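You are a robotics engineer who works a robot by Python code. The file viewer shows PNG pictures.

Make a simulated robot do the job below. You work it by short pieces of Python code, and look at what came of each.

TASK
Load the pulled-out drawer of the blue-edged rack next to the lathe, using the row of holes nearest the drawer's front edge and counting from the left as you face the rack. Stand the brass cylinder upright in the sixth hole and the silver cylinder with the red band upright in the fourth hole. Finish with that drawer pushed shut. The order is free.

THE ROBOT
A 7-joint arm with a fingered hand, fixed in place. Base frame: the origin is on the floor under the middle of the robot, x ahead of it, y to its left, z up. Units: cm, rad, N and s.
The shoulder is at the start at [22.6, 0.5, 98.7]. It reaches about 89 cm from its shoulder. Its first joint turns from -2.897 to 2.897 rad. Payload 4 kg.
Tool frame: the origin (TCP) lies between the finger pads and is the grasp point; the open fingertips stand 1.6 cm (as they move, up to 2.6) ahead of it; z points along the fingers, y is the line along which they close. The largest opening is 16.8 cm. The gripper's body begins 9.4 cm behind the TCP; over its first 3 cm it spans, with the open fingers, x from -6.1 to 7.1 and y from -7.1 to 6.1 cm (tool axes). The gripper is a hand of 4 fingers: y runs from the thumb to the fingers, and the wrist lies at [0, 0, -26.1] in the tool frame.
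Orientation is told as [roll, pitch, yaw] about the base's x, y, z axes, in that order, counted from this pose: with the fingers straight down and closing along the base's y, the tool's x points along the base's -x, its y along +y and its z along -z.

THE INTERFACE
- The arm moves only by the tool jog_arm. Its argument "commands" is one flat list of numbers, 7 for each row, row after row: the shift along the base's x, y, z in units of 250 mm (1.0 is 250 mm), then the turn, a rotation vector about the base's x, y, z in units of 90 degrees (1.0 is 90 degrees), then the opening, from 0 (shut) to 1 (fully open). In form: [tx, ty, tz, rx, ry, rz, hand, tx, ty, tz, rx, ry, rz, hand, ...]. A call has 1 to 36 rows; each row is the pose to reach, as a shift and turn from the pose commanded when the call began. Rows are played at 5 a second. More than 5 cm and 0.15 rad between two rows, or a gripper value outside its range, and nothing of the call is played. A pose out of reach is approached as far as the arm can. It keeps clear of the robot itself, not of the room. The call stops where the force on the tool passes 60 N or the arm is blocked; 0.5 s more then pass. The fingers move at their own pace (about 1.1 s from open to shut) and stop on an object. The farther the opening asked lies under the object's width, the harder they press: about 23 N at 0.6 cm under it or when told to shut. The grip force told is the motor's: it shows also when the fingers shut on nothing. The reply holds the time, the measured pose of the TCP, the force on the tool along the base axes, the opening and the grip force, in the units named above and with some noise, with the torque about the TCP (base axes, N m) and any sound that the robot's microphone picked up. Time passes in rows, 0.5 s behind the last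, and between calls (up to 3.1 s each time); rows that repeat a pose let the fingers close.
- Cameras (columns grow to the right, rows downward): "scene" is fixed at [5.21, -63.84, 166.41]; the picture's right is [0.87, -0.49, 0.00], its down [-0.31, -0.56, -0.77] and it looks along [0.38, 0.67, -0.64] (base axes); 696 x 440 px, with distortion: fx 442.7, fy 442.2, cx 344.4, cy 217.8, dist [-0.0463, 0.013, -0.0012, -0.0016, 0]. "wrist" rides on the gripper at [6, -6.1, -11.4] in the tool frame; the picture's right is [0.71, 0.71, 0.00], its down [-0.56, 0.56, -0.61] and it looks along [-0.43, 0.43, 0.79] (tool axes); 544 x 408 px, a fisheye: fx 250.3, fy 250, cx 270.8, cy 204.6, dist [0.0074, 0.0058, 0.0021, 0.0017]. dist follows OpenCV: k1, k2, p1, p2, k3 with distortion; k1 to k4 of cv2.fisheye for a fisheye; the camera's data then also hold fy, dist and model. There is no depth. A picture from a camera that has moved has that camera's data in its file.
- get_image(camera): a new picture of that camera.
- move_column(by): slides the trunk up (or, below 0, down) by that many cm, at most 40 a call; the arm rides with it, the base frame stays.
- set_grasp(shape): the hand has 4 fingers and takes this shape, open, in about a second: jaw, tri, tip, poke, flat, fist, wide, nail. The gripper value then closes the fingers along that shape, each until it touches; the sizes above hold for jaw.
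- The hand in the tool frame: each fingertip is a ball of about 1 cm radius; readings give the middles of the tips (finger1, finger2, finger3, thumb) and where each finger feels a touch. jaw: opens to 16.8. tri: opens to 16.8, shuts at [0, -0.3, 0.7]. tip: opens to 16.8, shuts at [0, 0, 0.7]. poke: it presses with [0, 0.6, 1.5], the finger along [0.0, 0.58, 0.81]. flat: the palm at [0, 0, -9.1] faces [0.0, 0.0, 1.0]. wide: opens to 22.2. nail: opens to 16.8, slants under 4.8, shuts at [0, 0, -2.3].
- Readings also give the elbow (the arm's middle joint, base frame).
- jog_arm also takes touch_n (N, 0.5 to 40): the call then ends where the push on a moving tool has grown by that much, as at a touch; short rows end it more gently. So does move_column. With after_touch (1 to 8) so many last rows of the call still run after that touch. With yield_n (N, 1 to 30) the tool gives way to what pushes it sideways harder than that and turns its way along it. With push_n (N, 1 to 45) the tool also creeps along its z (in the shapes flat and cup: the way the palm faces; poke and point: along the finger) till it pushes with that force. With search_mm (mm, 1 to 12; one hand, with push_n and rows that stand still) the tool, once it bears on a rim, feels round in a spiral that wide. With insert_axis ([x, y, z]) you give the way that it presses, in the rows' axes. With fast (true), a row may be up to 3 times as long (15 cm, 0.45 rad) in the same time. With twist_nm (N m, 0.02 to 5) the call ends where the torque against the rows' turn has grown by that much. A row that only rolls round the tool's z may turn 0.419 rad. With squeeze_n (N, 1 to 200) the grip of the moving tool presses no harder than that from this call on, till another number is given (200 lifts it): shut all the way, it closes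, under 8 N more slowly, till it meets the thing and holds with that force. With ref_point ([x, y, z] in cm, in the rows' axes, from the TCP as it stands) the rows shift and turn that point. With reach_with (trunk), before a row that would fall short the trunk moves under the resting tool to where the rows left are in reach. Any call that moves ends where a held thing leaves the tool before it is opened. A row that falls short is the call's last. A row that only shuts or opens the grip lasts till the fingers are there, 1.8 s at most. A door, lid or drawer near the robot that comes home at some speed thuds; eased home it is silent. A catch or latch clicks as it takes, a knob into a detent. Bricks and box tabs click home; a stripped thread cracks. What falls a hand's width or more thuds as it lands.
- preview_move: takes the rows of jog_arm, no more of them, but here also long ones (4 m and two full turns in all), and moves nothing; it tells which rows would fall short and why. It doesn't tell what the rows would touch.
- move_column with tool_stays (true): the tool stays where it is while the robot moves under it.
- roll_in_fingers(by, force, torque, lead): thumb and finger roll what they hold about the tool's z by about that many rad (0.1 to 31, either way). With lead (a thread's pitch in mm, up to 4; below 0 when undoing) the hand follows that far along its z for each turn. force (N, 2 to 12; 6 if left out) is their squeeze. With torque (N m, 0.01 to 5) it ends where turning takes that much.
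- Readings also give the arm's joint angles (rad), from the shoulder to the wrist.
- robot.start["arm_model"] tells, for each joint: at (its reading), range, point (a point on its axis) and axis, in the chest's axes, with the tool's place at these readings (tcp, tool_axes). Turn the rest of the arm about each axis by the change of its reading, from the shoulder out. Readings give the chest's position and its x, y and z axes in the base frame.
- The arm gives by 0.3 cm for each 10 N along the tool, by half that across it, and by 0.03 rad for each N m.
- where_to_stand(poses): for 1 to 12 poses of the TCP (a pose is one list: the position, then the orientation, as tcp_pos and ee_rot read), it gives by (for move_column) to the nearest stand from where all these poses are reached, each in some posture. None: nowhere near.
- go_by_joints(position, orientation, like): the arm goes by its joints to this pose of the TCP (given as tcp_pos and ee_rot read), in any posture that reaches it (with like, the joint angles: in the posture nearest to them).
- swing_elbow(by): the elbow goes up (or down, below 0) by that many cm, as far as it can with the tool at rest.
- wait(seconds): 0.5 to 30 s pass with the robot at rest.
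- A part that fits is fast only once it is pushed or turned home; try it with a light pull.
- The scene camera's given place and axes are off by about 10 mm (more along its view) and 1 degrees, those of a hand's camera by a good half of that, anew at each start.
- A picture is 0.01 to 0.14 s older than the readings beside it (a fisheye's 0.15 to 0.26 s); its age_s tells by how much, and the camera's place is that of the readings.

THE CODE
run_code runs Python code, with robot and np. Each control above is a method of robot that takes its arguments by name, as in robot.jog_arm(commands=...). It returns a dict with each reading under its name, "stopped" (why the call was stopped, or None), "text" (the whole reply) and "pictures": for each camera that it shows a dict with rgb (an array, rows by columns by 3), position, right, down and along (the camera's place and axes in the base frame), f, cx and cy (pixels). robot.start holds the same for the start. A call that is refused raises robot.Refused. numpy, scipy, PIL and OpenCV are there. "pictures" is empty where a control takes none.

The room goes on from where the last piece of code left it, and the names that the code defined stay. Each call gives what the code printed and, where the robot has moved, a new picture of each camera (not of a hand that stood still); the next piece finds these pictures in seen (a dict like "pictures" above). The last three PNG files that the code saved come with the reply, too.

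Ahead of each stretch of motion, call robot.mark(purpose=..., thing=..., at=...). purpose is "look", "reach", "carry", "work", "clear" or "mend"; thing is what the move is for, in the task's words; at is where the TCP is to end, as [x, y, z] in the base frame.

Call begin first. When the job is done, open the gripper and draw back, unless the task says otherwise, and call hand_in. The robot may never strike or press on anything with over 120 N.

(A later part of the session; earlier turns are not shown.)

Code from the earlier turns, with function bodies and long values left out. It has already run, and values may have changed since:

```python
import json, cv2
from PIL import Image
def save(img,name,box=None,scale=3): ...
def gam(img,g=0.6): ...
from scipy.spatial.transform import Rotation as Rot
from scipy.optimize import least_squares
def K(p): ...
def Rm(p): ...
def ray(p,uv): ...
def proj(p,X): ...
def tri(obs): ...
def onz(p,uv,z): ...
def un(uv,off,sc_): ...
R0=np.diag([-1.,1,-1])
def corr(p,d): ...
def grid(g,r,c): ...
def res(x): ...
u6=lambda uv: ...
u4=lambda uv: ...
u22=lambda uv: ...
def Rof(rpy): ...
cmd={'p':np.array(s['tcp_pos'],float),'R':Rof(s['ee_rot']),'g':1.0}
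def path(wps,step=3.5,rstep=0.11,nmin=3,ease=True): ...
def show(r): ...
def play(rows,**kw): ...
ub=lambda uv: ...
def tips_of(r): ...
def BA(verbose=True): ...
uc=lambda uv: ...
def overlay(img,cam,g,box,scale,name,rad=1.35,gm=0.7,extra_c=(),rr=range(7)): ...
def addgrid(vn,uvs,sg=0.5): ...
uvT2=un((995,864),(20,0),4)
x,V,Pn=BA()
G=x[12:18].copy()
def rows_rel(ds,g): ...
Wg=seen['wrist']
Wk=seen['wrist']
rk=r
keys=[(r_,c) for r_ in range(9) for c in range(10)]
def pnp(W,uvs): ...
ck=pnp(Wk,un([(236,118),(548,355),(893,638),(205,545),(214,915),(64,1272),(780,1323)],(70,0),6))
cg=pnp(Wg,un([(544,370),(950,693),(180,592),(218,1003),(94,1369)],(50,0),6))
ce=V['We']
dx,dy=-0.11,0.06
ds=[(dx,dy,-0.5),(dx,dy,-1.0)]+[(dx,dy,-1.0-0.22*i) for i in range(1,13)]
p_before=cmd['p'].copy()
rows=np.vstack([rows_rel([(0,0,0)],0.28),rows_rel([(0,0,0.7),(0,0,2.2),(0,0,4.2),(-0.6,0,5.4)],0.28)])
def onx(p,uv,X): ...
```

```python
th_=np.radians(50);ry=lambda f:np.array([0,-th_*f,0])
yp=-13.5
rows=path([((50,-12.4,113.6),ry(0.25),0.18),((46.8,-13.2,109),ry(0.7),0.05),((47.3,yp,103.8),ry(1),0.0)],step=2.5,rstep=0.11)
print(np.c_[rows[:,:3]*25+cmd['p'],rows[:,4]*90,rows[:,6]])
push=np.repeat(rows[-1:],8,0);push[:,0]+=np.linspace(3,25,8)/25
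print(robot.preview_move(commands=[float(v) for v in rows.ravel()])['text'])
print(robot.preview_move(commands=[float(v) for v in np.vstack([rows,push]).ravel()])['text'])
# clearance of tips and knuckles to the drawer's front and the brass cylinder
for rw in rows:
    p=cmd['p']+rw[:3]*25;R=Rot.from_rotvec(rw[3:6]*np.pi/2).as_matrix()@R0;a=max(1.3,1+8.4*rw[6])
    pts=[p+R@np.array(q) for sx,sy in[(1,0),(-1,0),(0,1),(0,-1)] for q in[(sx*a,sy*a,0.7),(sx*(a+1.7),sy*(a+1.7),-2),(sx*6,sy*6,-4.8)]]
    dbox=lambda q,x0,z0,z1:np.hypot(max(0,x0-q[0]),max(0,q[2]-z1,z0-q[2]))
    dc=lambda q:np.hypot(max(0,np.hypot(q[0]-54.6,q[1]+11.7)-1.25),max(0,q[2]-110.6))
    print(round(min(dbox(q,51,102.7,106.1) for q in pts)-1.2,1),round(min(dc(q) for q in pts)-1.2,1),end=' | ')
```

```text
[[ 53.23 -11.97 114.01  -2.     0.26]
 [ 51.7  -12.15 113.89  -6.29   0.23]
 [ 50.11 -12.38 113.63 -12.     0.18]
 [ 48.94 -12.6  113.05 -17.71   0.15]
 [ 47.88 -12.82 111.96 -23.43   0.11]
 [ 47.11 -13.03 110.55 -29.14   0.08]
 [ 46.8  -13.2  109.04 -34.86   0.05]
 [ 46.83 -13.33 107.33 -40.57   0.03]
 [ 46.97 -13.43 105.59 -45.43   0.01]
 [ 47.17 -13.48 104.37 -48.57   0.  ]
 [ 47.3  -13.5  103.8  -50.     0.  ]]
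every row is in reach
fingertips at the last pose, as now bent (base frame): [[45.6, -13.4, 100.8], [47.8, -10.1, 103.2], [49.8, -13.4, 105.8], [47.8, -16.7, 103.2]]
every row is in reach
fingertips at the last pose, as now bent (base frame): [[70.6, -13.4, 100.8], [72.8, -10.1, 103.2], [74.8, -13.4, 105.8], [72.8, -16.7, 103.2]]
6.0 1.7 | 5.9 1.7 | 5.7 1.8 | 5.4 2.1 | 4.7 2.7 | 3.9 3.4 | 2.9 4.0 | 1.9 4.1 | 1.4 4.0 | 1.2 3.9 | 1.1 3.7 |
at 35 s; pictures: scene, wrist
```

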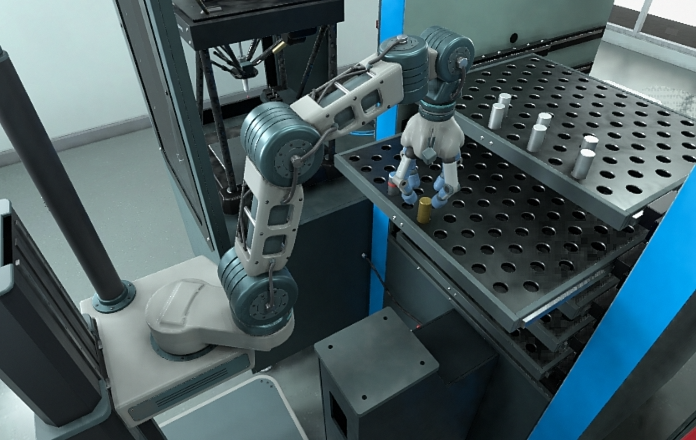

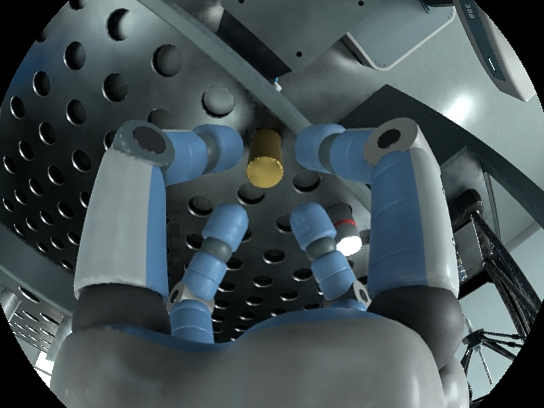

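```python
rows=path([((50,-12.4,113.7),ry(0.25),0.18),((46.6,-13.2,109),ry(0.7),0.03),((47.0,yp,103.8),ry(1),0.0)],step=2.5,rstep=0.11)
robot.mark(purpose="reach",thing="pulled-out drawer",at=[47.0,yp,103.8])
r=play(rows)
```

```text
time_s: 38.0
tcp_pos: [46.82, -13.42, 103.67]
ee_rot: [-0.003, -0.876, 0.002]
contact_force: [0.7, -0.1, 0.9]
torque: [-0.01, -0.02, -0.02]
gripper_width: 0.04
grip_force: 19.9
shape: jaw
fingertips: [[1.01, -0.02, 0.66], [-0.04, 0.91, 0.67], [-0.93, 0.01, 0.78], [-0.02, -0.8, 0.77]]
joint angles: [1.367, -1.606, -0.473, 2.581, 0.187, 0.169, -1.45]
elbow: [0.79, -18.62, 131.93]
joints allow a turn about the tool's z of: [4.363, -1.396]
trunk travel left (down, up): [-55.2, 3.8]
chest position: [-0.03, 0.02, 107.01]
chest axes: [[1.0, 0.0, 0.0001], [0.0, 1.0, 0.0], [-0.0001, 0.0, 1.0]]
at 38 s; pictures: scene, wrist
```

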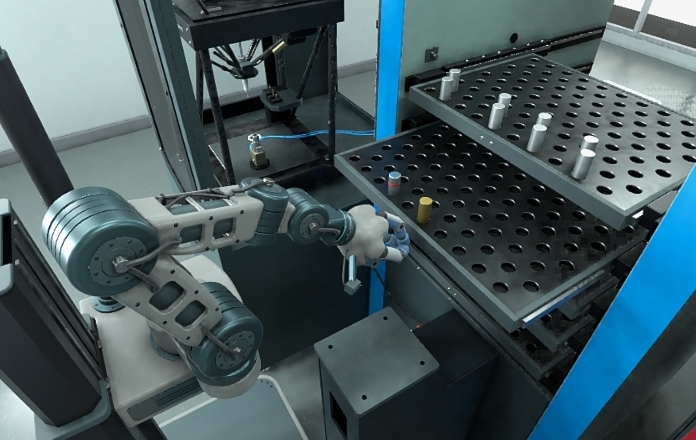

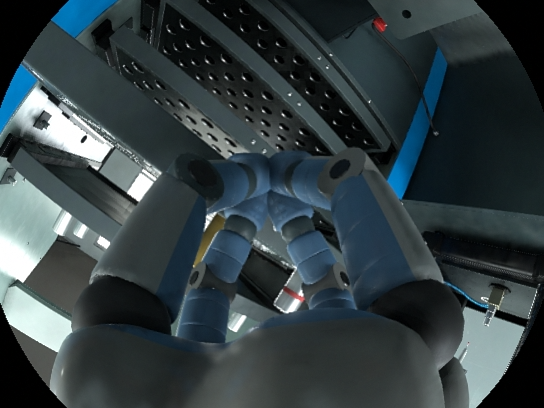

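```python
robot.mark(purpose="work",thing="pulled-out drawer",at=[71.0,yp,103.8])
xs=np.r_[0.5,1.0,1.4,1.8,2.2,2.6,np.linspace(3.2,21.5,20)]
p_before=cmd['p'].copy()
r=play(rows_rel([(v,0,0.1) for v in xs],0),touch_n=28)
```

```text
time_s: 47.2
tcp_pos: [68.25, -13.38, 103.72]
ee_rot: [-0.002, -0.873, -0.002]
contact_force: [-5.8, -2.4, 0.4]
torque: [-0.01, -0.03, 0.01]
gripper_width: 0.04
grip_force: 20.0
shape: jaw
fingertips: [[1.01, -0.02, 0.66], [-0.04, 0.91, 0.67], [-0.87, 0.01, 0.75], [-0.02, -0.8, 0.77]]
joint angles: [1.243, -1.319, 0.258, 1.82, 0.063, 0.192, -1.532]
elbow: [21.65, -14.79, 131.21]
joints allow a turn about the tool's z of: [4.538, -1.396]
trunk travel left (down, up): [-55.2, 3.8]
chest position: [0.01, -0.02, 106.83]
chest axes: [[1.0, 0.0, 0.0006], [0.0, 1.0, 0.0002], [-0.0006, -0.0002, 1.0]]
at 47 s; pictures: scene, wrist
```

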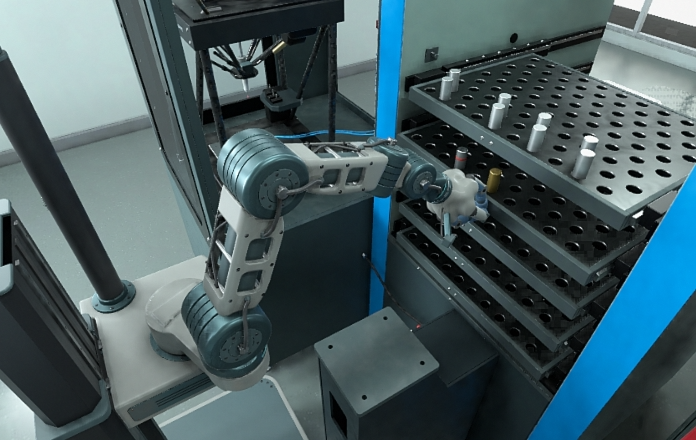

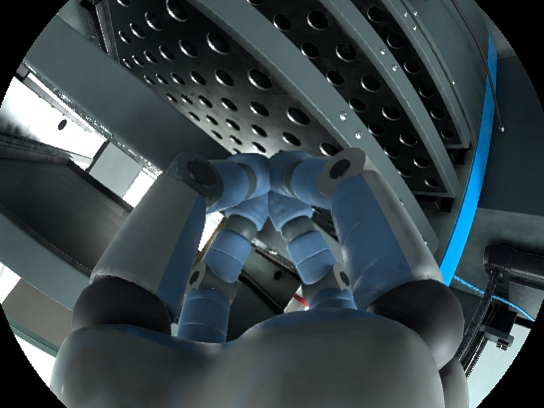

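```python
Sl=seen['scene'];Wl=seen['wrist'];rl=r
def fronts(img,name,lines,box=(380,70,660,380),scale=4.5):
    x0,y0,x1,y1=box
    im=cv2.resize(np.ascontiguousarray(gam(img,0.6)[y0:y1,x0:x1]),None,fx=scale,fy=scale,interpolation=cv2.INTER_CUBIC)
    for X,z,col in lines:
        for u in (proj(V['S'],[(X,y,z) for y in np.linspace(18.7,-39.8,30)])-np.array([x0,y0])+0.5)*scale-0.5: cv2.circle(im,(int(round(u[0])),int(round(u[1]))),2,col,-1)
    Image.fromarray(im).save(name)
fronts(Sl['rgb'],'a.png',[(73.1,118.35,(255,255,0)),(73.1,106.0,(255,255,0)),(73.1,93.65,(255,255,0)),(73.1,81.3,(255,255,0)),(70.4,106.0,(0,255,0))])
```

```text
at 47 s; pictures: a.png
```

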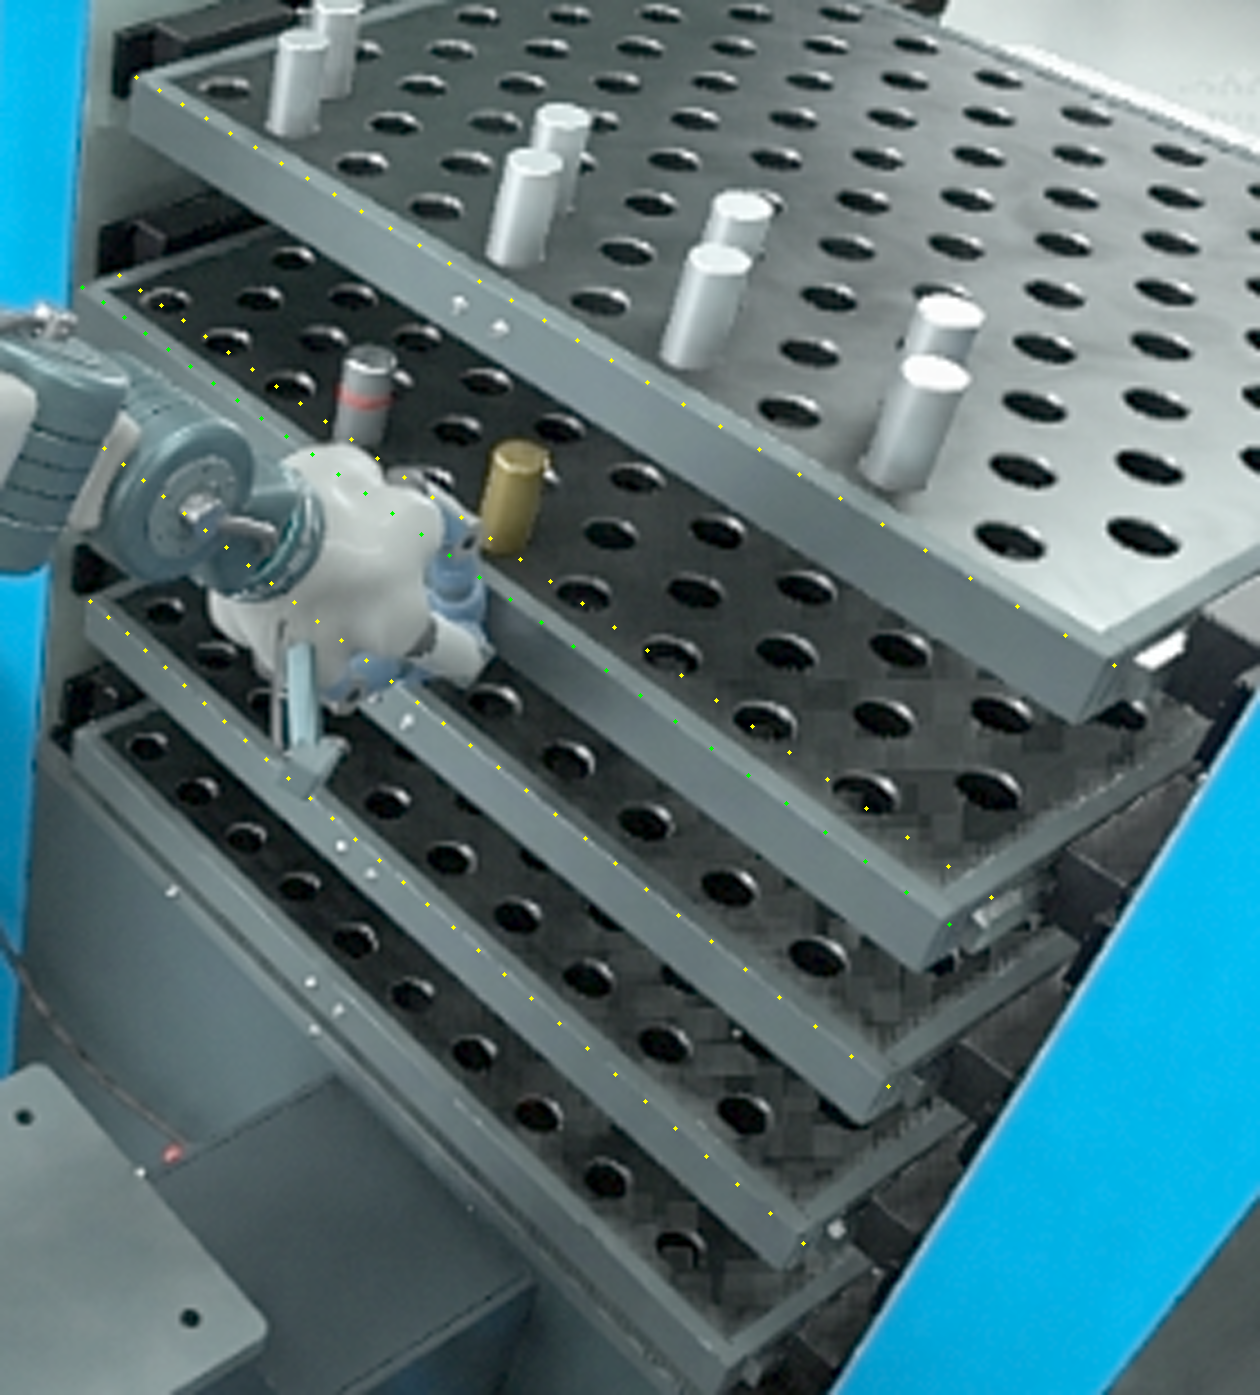

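```python
xs=np.r_[0.4,0.9,1.4,1.8,2.1,np.arange(2.3,4.0,0.16)]
p_before=cmd['p'].copy()
r=play(rows_rel([(v,0,0) for v in xs],0),touch_n=14)
```

```text
time_s: 50.9
tcp_pos: [72.18, -13.31, 103.88]
ee_rot: [-0.003, -0.874, 0.005]
contact_force: [-4.5, 1.9, 1.7]
torque: [-0.01, -0.02, 0.04]
gripper_width: 0.04
grip_force: 19.7
shape: jaw
fingertips: [[1.01, -0.02, 0.66], [-0.04, 0.91, 0.67], [-0.87, 0.01, 0.75], [-0.02, -0.8, 0.77]]
joint angles: [1.162, -1.216, 0.358, 1.681, 0.042, 0.23, -1.548]
elbow: [25.12, -14.53, 130.22]
joints allow a turn about the tool's z of: [4.538, -1.396]
trunk travel left (down, up): [-55.2, 3.8]
chest position: [0.02, 0.01, 106.84]
chest axes: [[1.0, 0.0003, 0.0005], [-0.0003, 1.0, -0.0001], [-0.0005, 0.0001, 1.0]]
heard: click
at 51 s; pictures: scene, wrist
```

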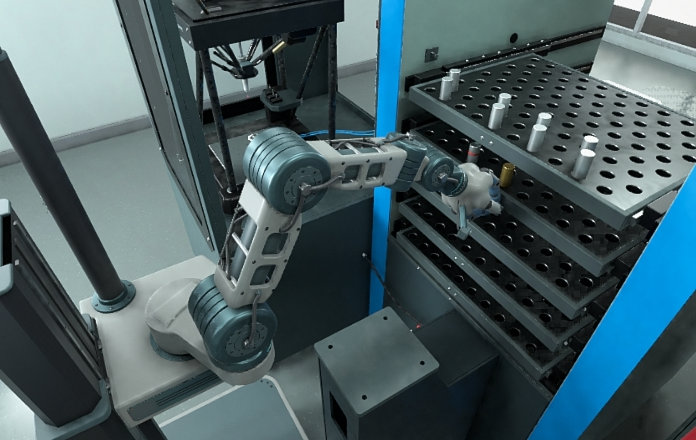

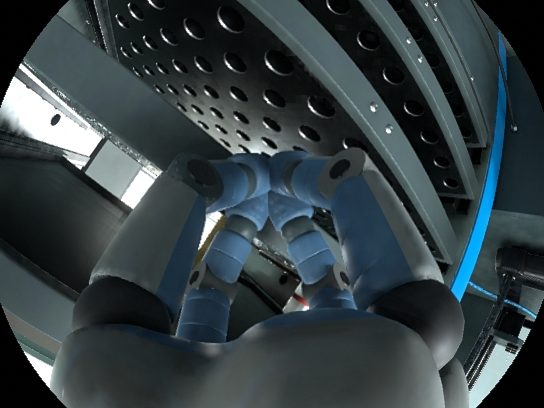

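```python
Sm=seen['scene'];Wm=seen['wrist'];rm=r
fronts(Sm['rgb'],'a.png',[(73.1,118.35,(255,255,0)),(73.1,106.0,(255,255,0)),(73.1,93.65,(255,255,0)),(73.1,81.3,(255,255,0)),(74.3,106.0,(0,255,0))])
save(gam(Wm['rgb'],0.7),'b.png',None,2.8)
save(gam(Sm['rgb'],0.6),'c.png',(420,120,540,250),10)
```

```text
at 51 s; pictures: a.png, b.png, c.png
```

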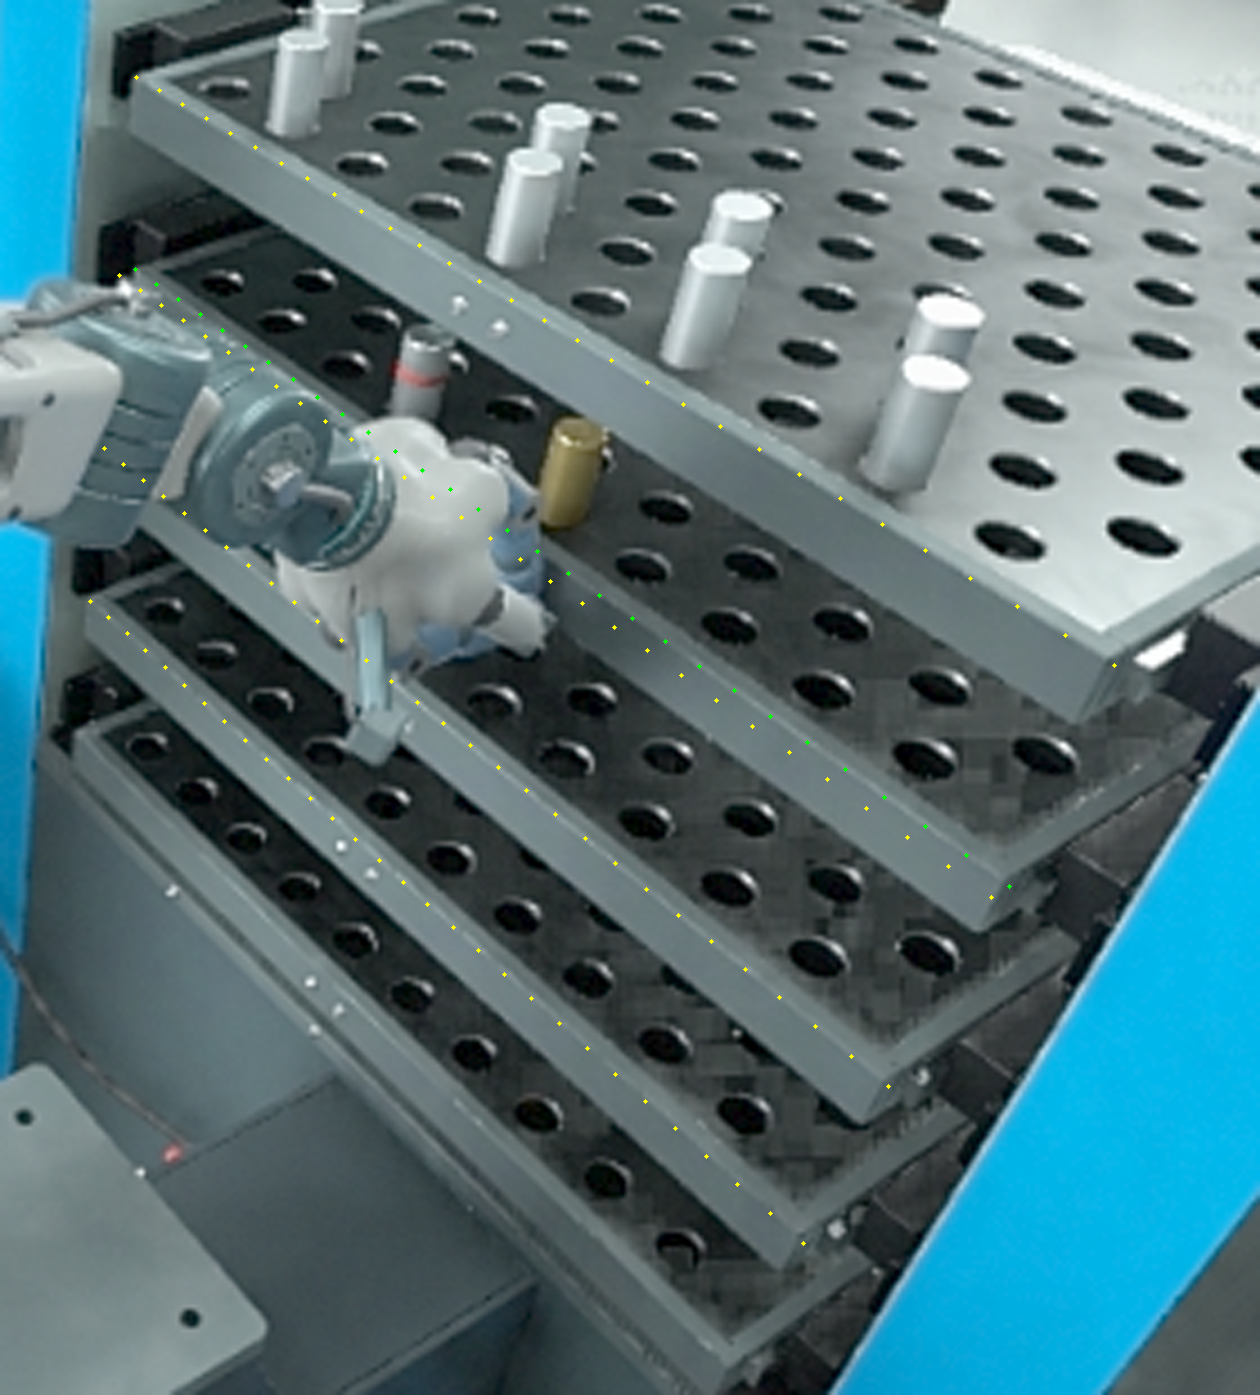

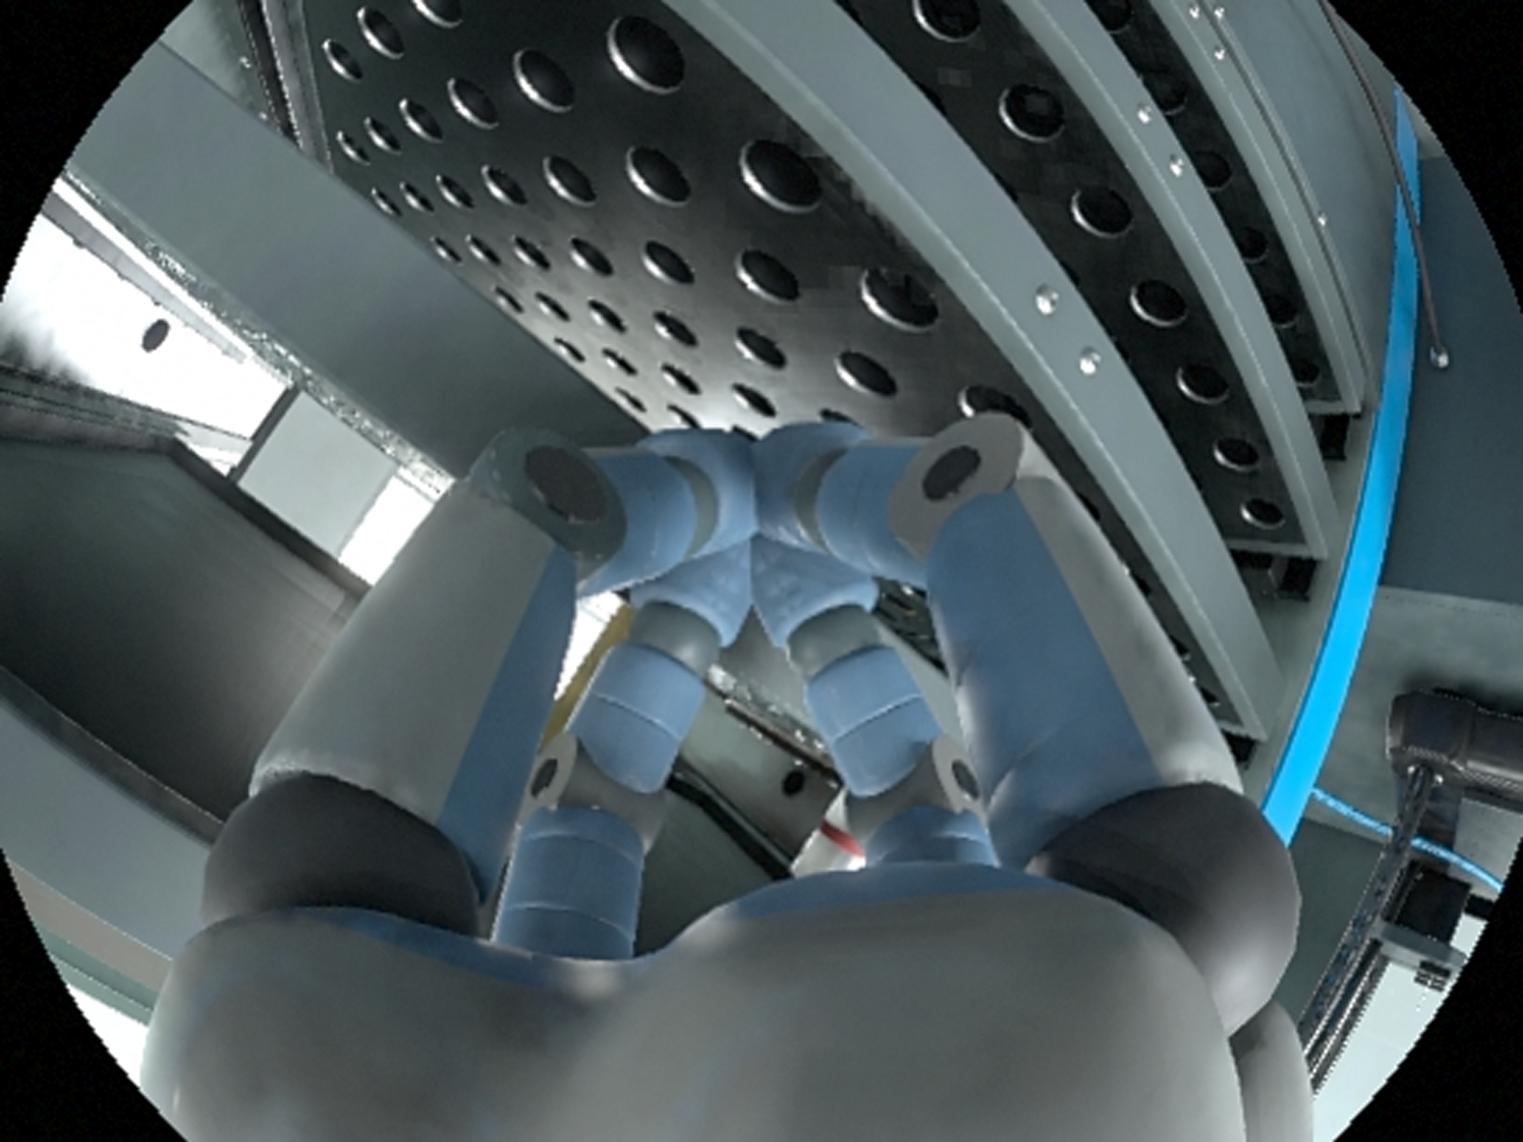

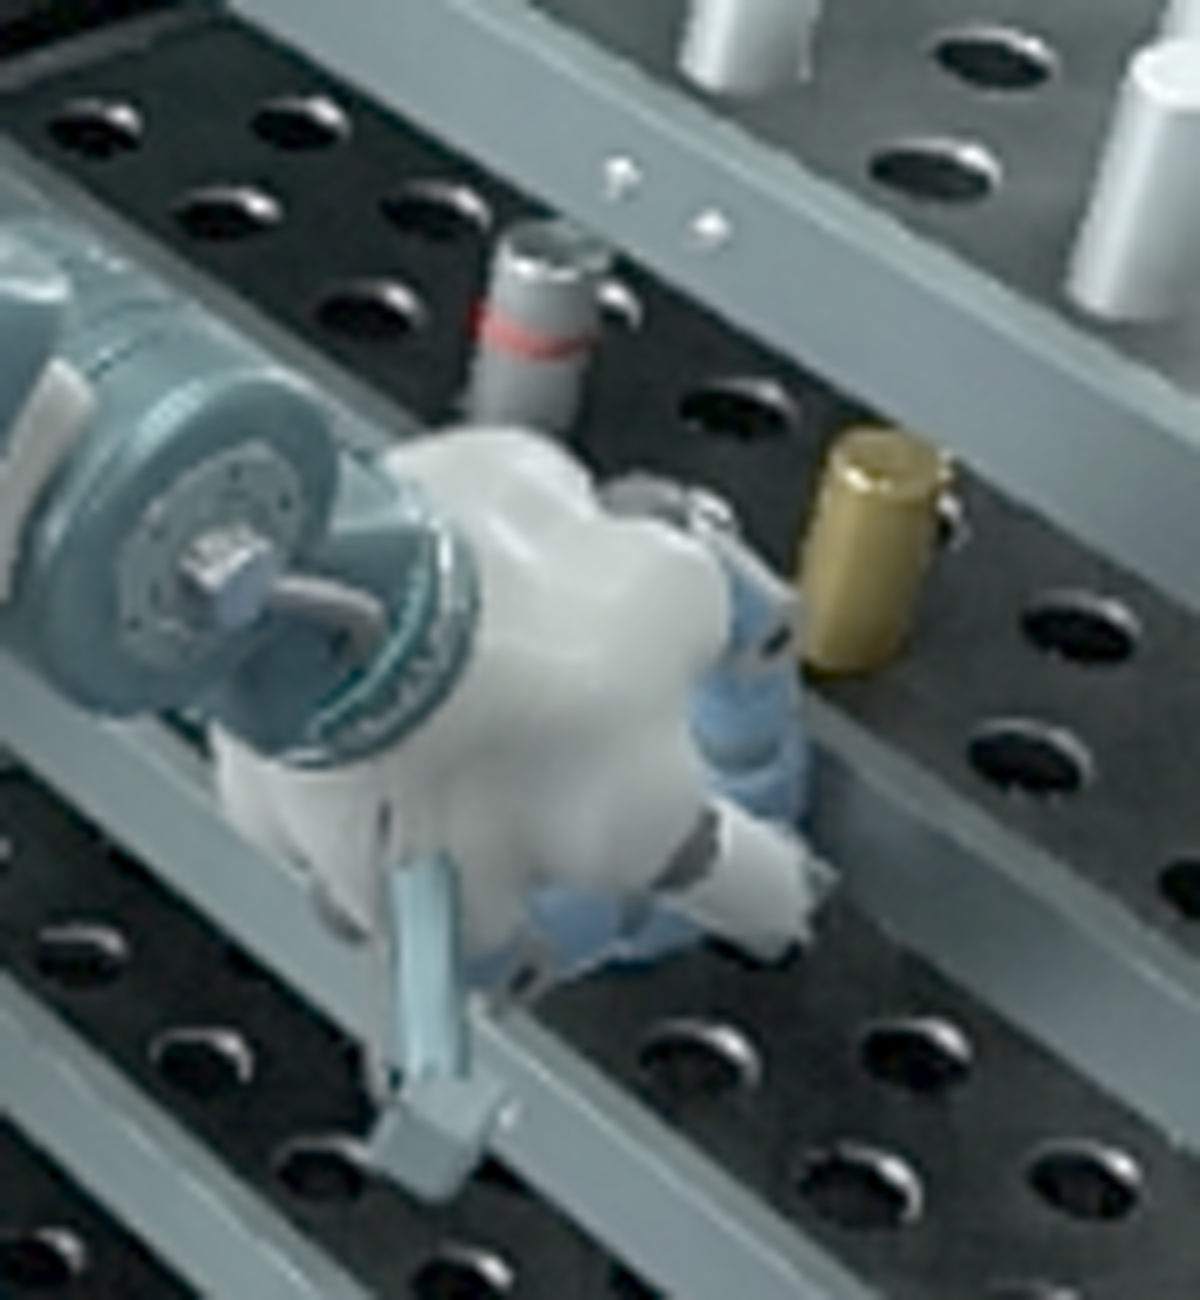

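```python
xs=[0.1,0.2,0.3,0.4,0.5,0.6,0.6,0.6]
p_before=cmd['p'].copy();print(p_before)
r=play(rows_rel([(v,0,0) for v in xs],0),touch_n=9)
```

```text
[ 72.4 -13.5 103.9]
time_s: 52.6
tcp_pos: [72.94, -13.42, 103.88]
ee_rot: [-0.004, -0.872, 0.005]
contact_force: [-6.2, 0.3, 0.1]
mean force: [-5.49, 1.24, 0.29]
torque: [-0.02, -0.03, 0.01]
gripper_width: 0.04
grip_force: 20.3
shape: jaw
fingertips: [[1.01, -0.02, 0.66], [-0.04, 0.91, 0.67], [-0.87, 0.01, 0.75], [-0.02, -0.8, 0.77]]
joint angles: [1.148, -1.199, 0.374, 1.658, 0.038, 0.239, -1.552]
elbow: [25.89, -14.23, 130.02]
joints allow a turn about the tool's z of: [4.538, -1.396]
trunk travel left (down, up): [-55.2, 3.8]
chest position: [-0.0, 0.01, 106.83]
chest axes: [[1.0, 0.0001, 0.0006], [-0.0001, 1.0, -0.0001], [-0.0006, 0.0001, 1.0]]
at 53 s; pictures: scene, wrist
```

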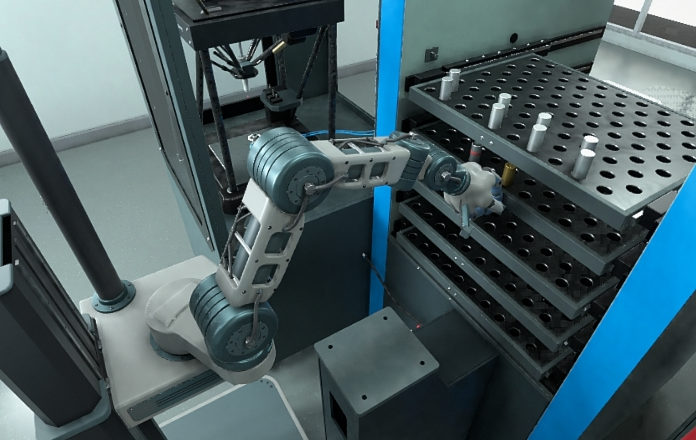

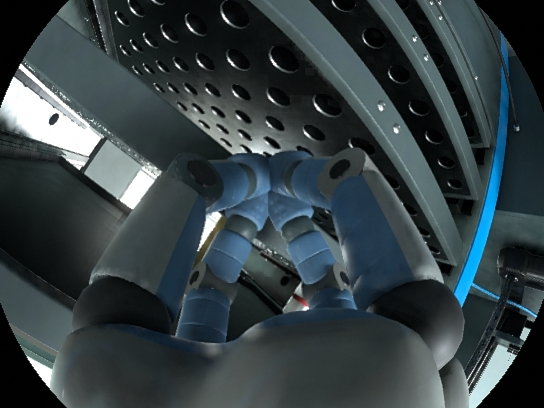

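```python
Sn=seen['scene'];Wn=seen['wrist'];rn=r
fronts(Sn['rgb'],'a.png',[(73.1,118.35,(255,255,0)),(73.1,106.0,(255,255,0)),(73.1,93.65,(255,255,0)),(75.0,106.0,(0,255,0))],box=(380,0,696,380),scale=4)
avg=np.mean([robot.get_image(camera='scene')['pictures']['scene']['rgb'].astype(float) for _ in range(6)],0)
save(gam(avg,0.5),'b.png',(390,0,696,170),5)
save(gam(avg,0.45),'c.png',(520,190,696,400),7)
```

```text
at 53 s; pictures: a.png, b.png, c.png
```

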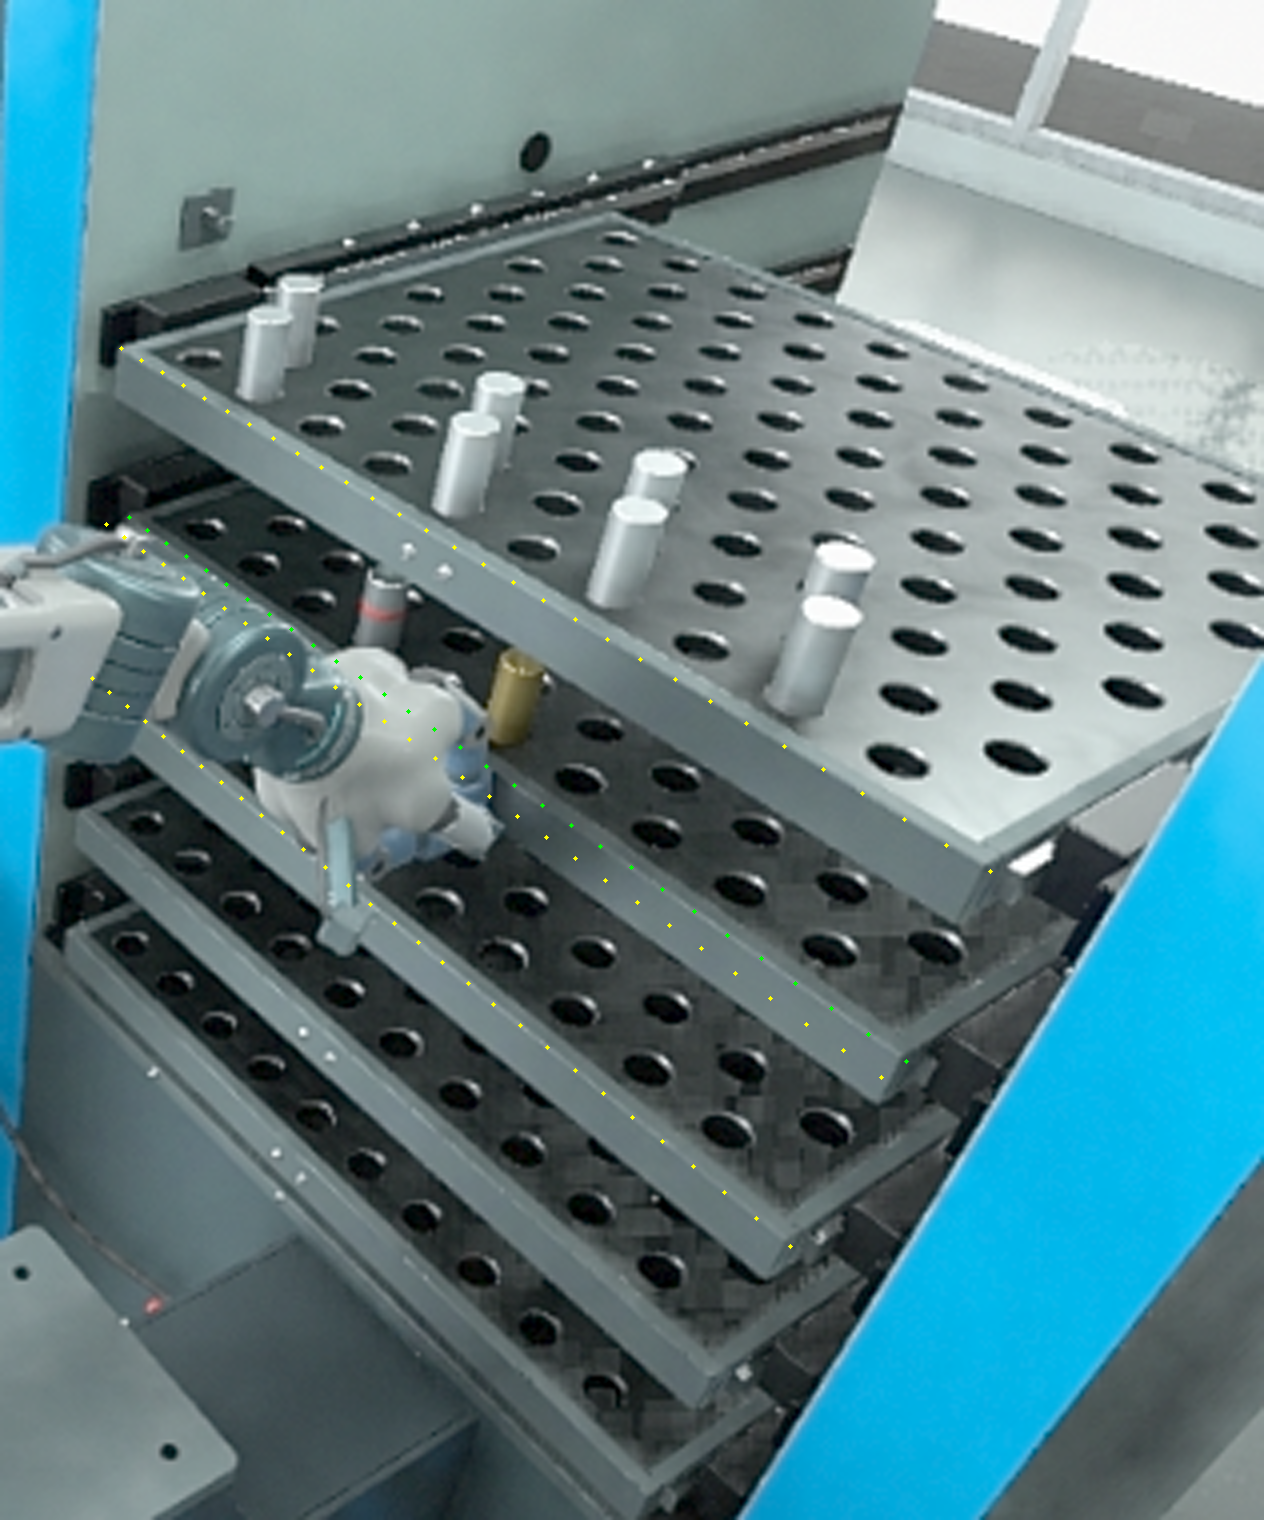

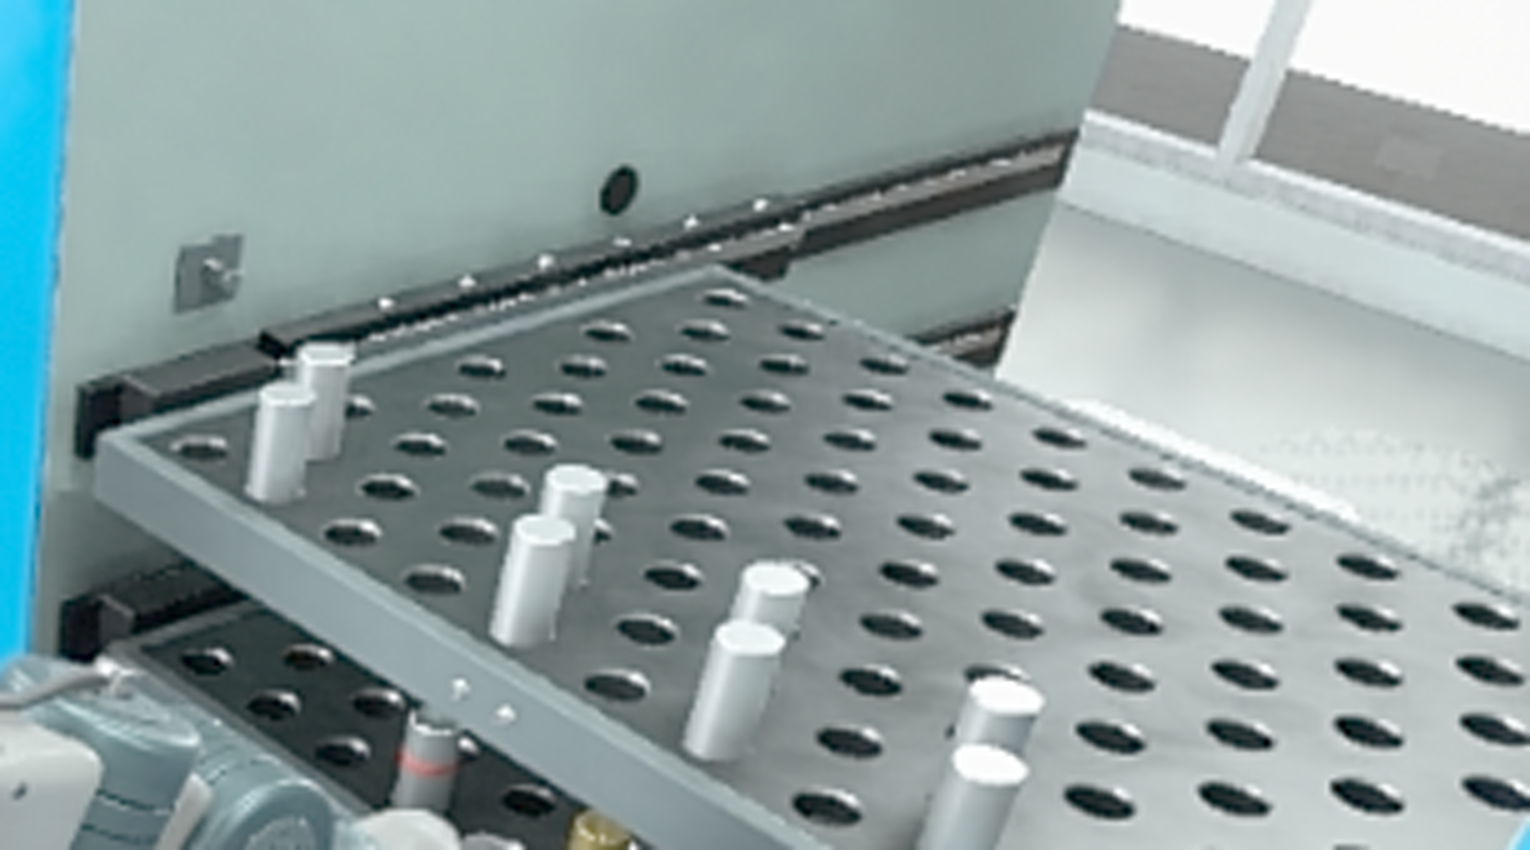

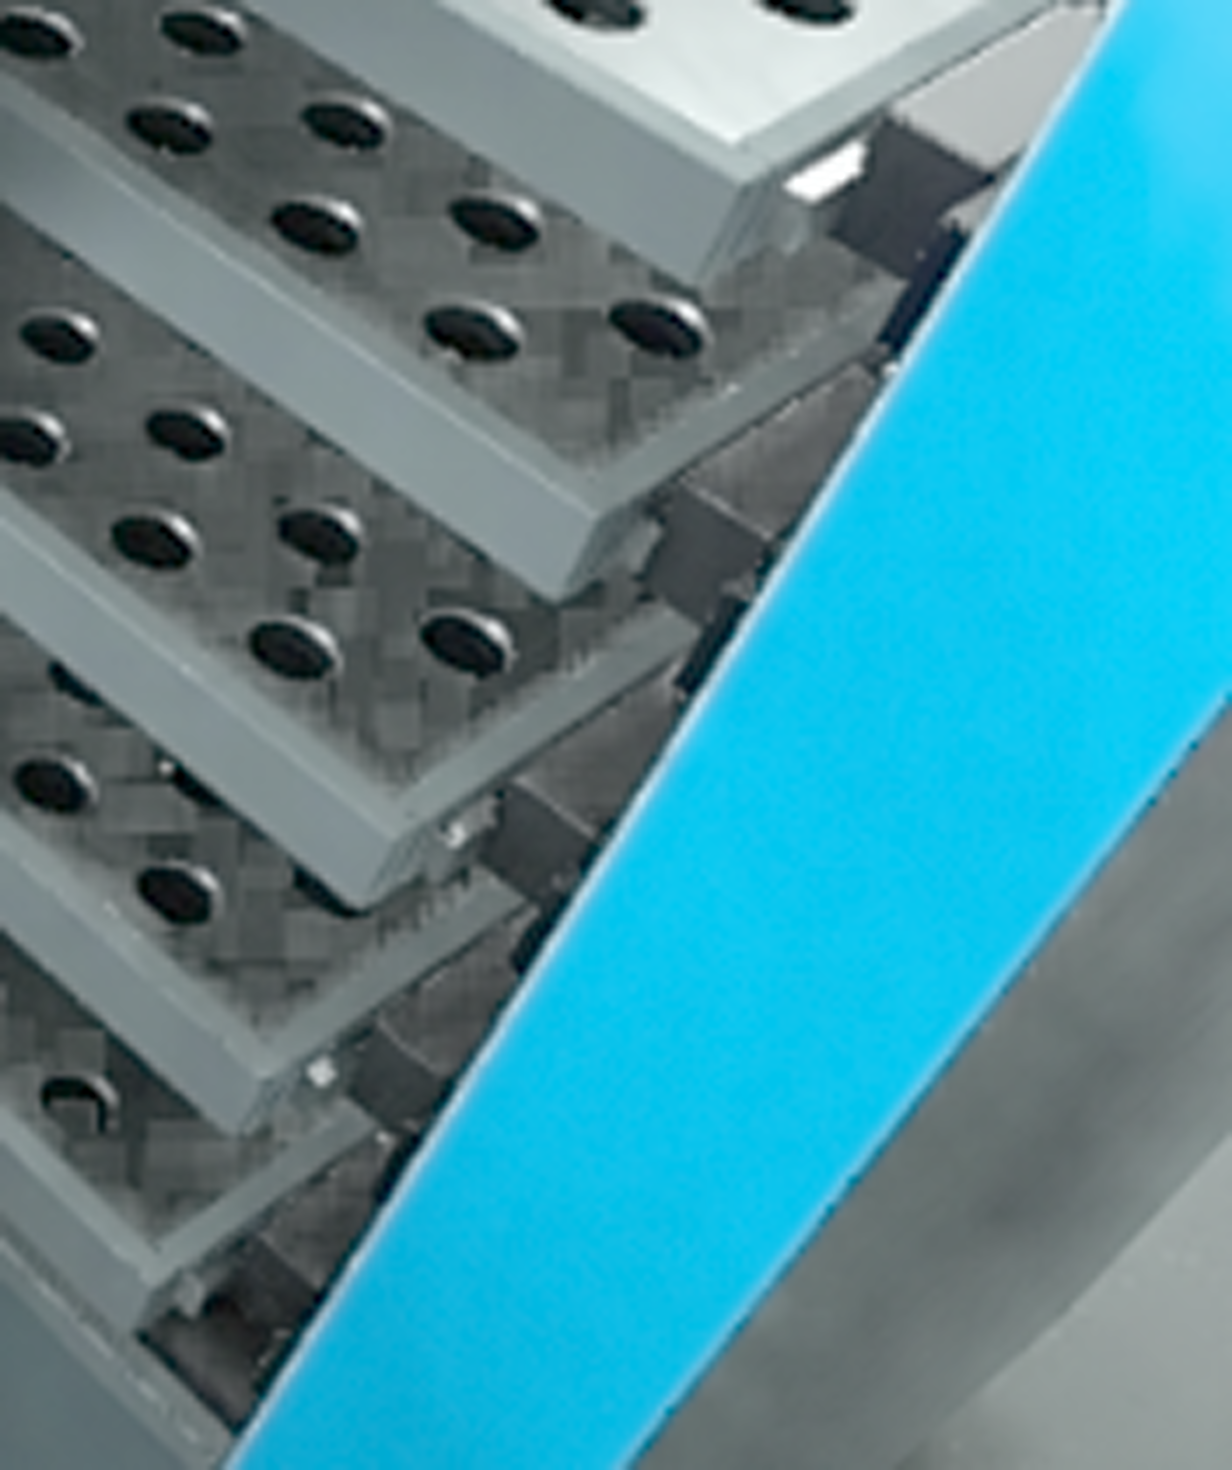

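```python
print(cmd['p'],Rot.from_matrix(cmd['R']@R0.T).as_euler('xyz'))
Rt=Rot.from_rotvec([-np.pi/4,0,0]).as_matrix()@Rot.from_rotvec([0,-np.pi/2,0]).as_matrix()@R0
rv=Rot.from_matrix(Rt@cmd['R'].T).as_rotvec();print(rv,np.linalg.norm(rv),Rt)
yq=-19.0
rows=path([((70.3,-14.3,104.0),rv*0.12,0.03),((69.3,-17.5,104.3),rv*0.7,0.38),((71.0,yq,104.4),rv,0.56)],step=2.0,rstep=0.11)
print(np.c_[rows[:,:3]*25+cmd['p'],rows[:,3:6]*90,rows[:,6]])
more=np.repeat(rows[-1:],2,0);more[:,0]+=np.array([2.5,4.8])/25
print(robot.preview_move(commands=[float(v) for v in np.vstack([rows,more]).ravel()])['text'])
def dbox(q,x0,z0,z1):return np.hypot(max(0,x0-q[0]),max(0,q[2]-z1,z0-q[2]))
for rw in np.vstack([rows,more]):
    p=cmd['p']+rw[:3]*25;R=Rot.from_rotvec(rw[3:6]*np.pi/2).as_matrix()@cmd['R'];a=1+8.4*rw[6]
    pts=[p+R@np.array(q) for sx,sy in[(1,0),(-1,0),(0,1),(0,-1)] for q in[(sx*a,sy*a,0.7),(sx*(5.2+3*rw[6]),sy*(5.2+3*rw[6]),-4.8),(sx*5.5,sy*5.5,-10)]]+[p+R@np.array([7,-7,-11.4])]
    dc=lambda q:np.hypot(max(0,np.hypot(q[0]-78.6,q[1]+11.7)-1.25),max(0,q[2]-110.6))
    print([round(float(min(f(q) for q in pts))-1.2,1) for f in (lambda q:dbox(q,75,102.7,106.1),lambda q:dbox(q,73.1,115.1,118.4),lambda q:dbox(q,73.1,90.3,93.7),dc)])
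```

```text
[ 73.  -13.5 103.9] [ 0.   -0.87  0.  ]
[-0.75 -0.66  0.27] 1.037979687608095 [[-0.    0.    1.  ]
 [-0.71  0.71 -0.  ]
 [-0.71 -0.71 -0.  ]]
[[ 72.24 -13.68 103.92  -1.11  -0.97   0.4    0.  ]
 [ 70.75 -14.06 103.97  -3.57  -3.13   1.3    0.02]
 [ 70.12 -14.58 104.03  -7.17  -6.29   2.61   0.05]
 [ 69.83 -15.11 104.09 -11.09  -9.73   4.03   0.09]
 [ 69.61 -15.65 104.14 -15.21 -13.35   5.53   0.15]
 [ 69.45 -16.19 104.19 -19.47 -17.08   7.08   0.22]
 [ 69.35 -16.72 104.24 -23.77 -20.86   8.64   0.28]
 [ 69.31 -17.24 104.28 -28.03 -24.59  10.19   0.35]
 [ 69.36 -17.74 104.32 -32.18 -28.24  11.7    0.41]
 [ 69.79 -18.22 104.35 -36.31 -31.86  13.2    0.47]
 [ 70.38 -18.63 104.38 -39.82 -34.94  14.47   0.51]
 [ 70.8  -18.88 104.39 -42.09 -36.93  15.3    0.55]
 [ 71.   -19.   104.4  -43.13 -37.84  15.67   0.56]]
every row is in reach
fingertips at the last pose, as now bent (base frame): [[76.5, -19.6, 103.6], [76.5, -18.3, 103.6], [76.6, -18.3, 104.9], [76.6, -19.5, 104.8]]
[0.4, 3.1, 7.8, 3.1]
[1.8, 3.9, 8.1, 4.5]
[2.3, 4.5, 8.1, 5.2]
[2.5, 5.0, 8.0, 5.5]
[2.6, 5.5, 7.9, 5.7]
[2.7, 6.0, 7.6, 5.8]
[2.8, 6.5, 7.3, 5.9]
[3.1, 6.8, 7.0, 6.1]
[3.3, 6.5, 6.7, 6.1]
[3.3, 6.1, 6.2, 5.9]
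[3.0, 5.8, 5.9, 5.6]
[2.9, 5.7, 5.7, 5.3]
[2.8, 5.6, 5.6, 5.2]
[1.3, 5.5, 5.5, 3.0]
[1.1, 5.0, 5.0, 1.4]
at 53 s; pictures: scene, wrist
```

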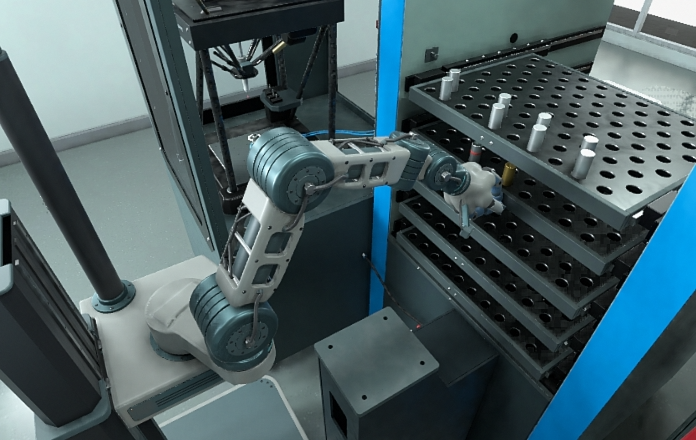

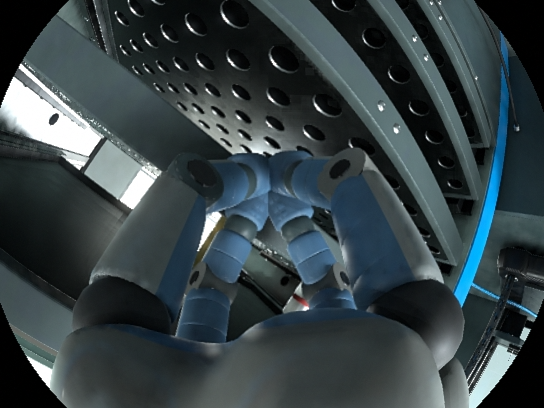

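```python
yq=-19.8
rows=path([((70.3,-14.3,104.0),rv*0.12,0.03),((69.3,-18,104.3),rv*0.7,0.38),((71.0,yq,104.45),rv,0.56)],step=2.0,rstep=0.11)
pv=robot.preview_move(commands=[float(v) for v in rows.ravel()])['text'];print(pv)
if 'every row is in reach' in pv:
    robot.mark(purpose="mend",thing="pulled-out drawer",at=[75.8,yq,104.4])
    r=play(rows)
```

```text
every row is in reach
fingertips at the last pose, as now bent (base frame): [[71.7, -20.4, 103.6], [71.7, -19.1, 103.7], [71.8, -19.1, 105.0], [71.8, -20.3, 104.9]]
time_s: 55.6
tcp_pos: [70.92, -19.87, 104.37]
ee_rot: [-1.569, -0.783, 1.564]
contact_force: [-0.8, 0.9, -0.3]
torque: [0.0, -0.01, -0.01]
gripper_width: 9.41
grip_force: 0.0
shape: jaw
fingertips: [[5.56, 0.04, 0.62], [0.07, 5.63, 0.7], [-5.63, -0.05, 0.61], [0.0, -5.74, 0.68]]
joint angles: [1.484, -1.358, 0.632, 1.909, -0.209, -0.96, -2.531]
elbow: [25.63, -19.04, 125.84]
joints allow a turn about the tool's z of: [6.283, -0.524]
trunk travel left (down, up): [-55.2, 3.8]
chest position: [0.06, 0.01, 106.84]
chest axes: [[1.0, 0.0, 0.0], [0.0, 1.0, -0.0001], [0.0, 0.0001, 1.0]]
at 56 s; pictures: scene, wrist
```

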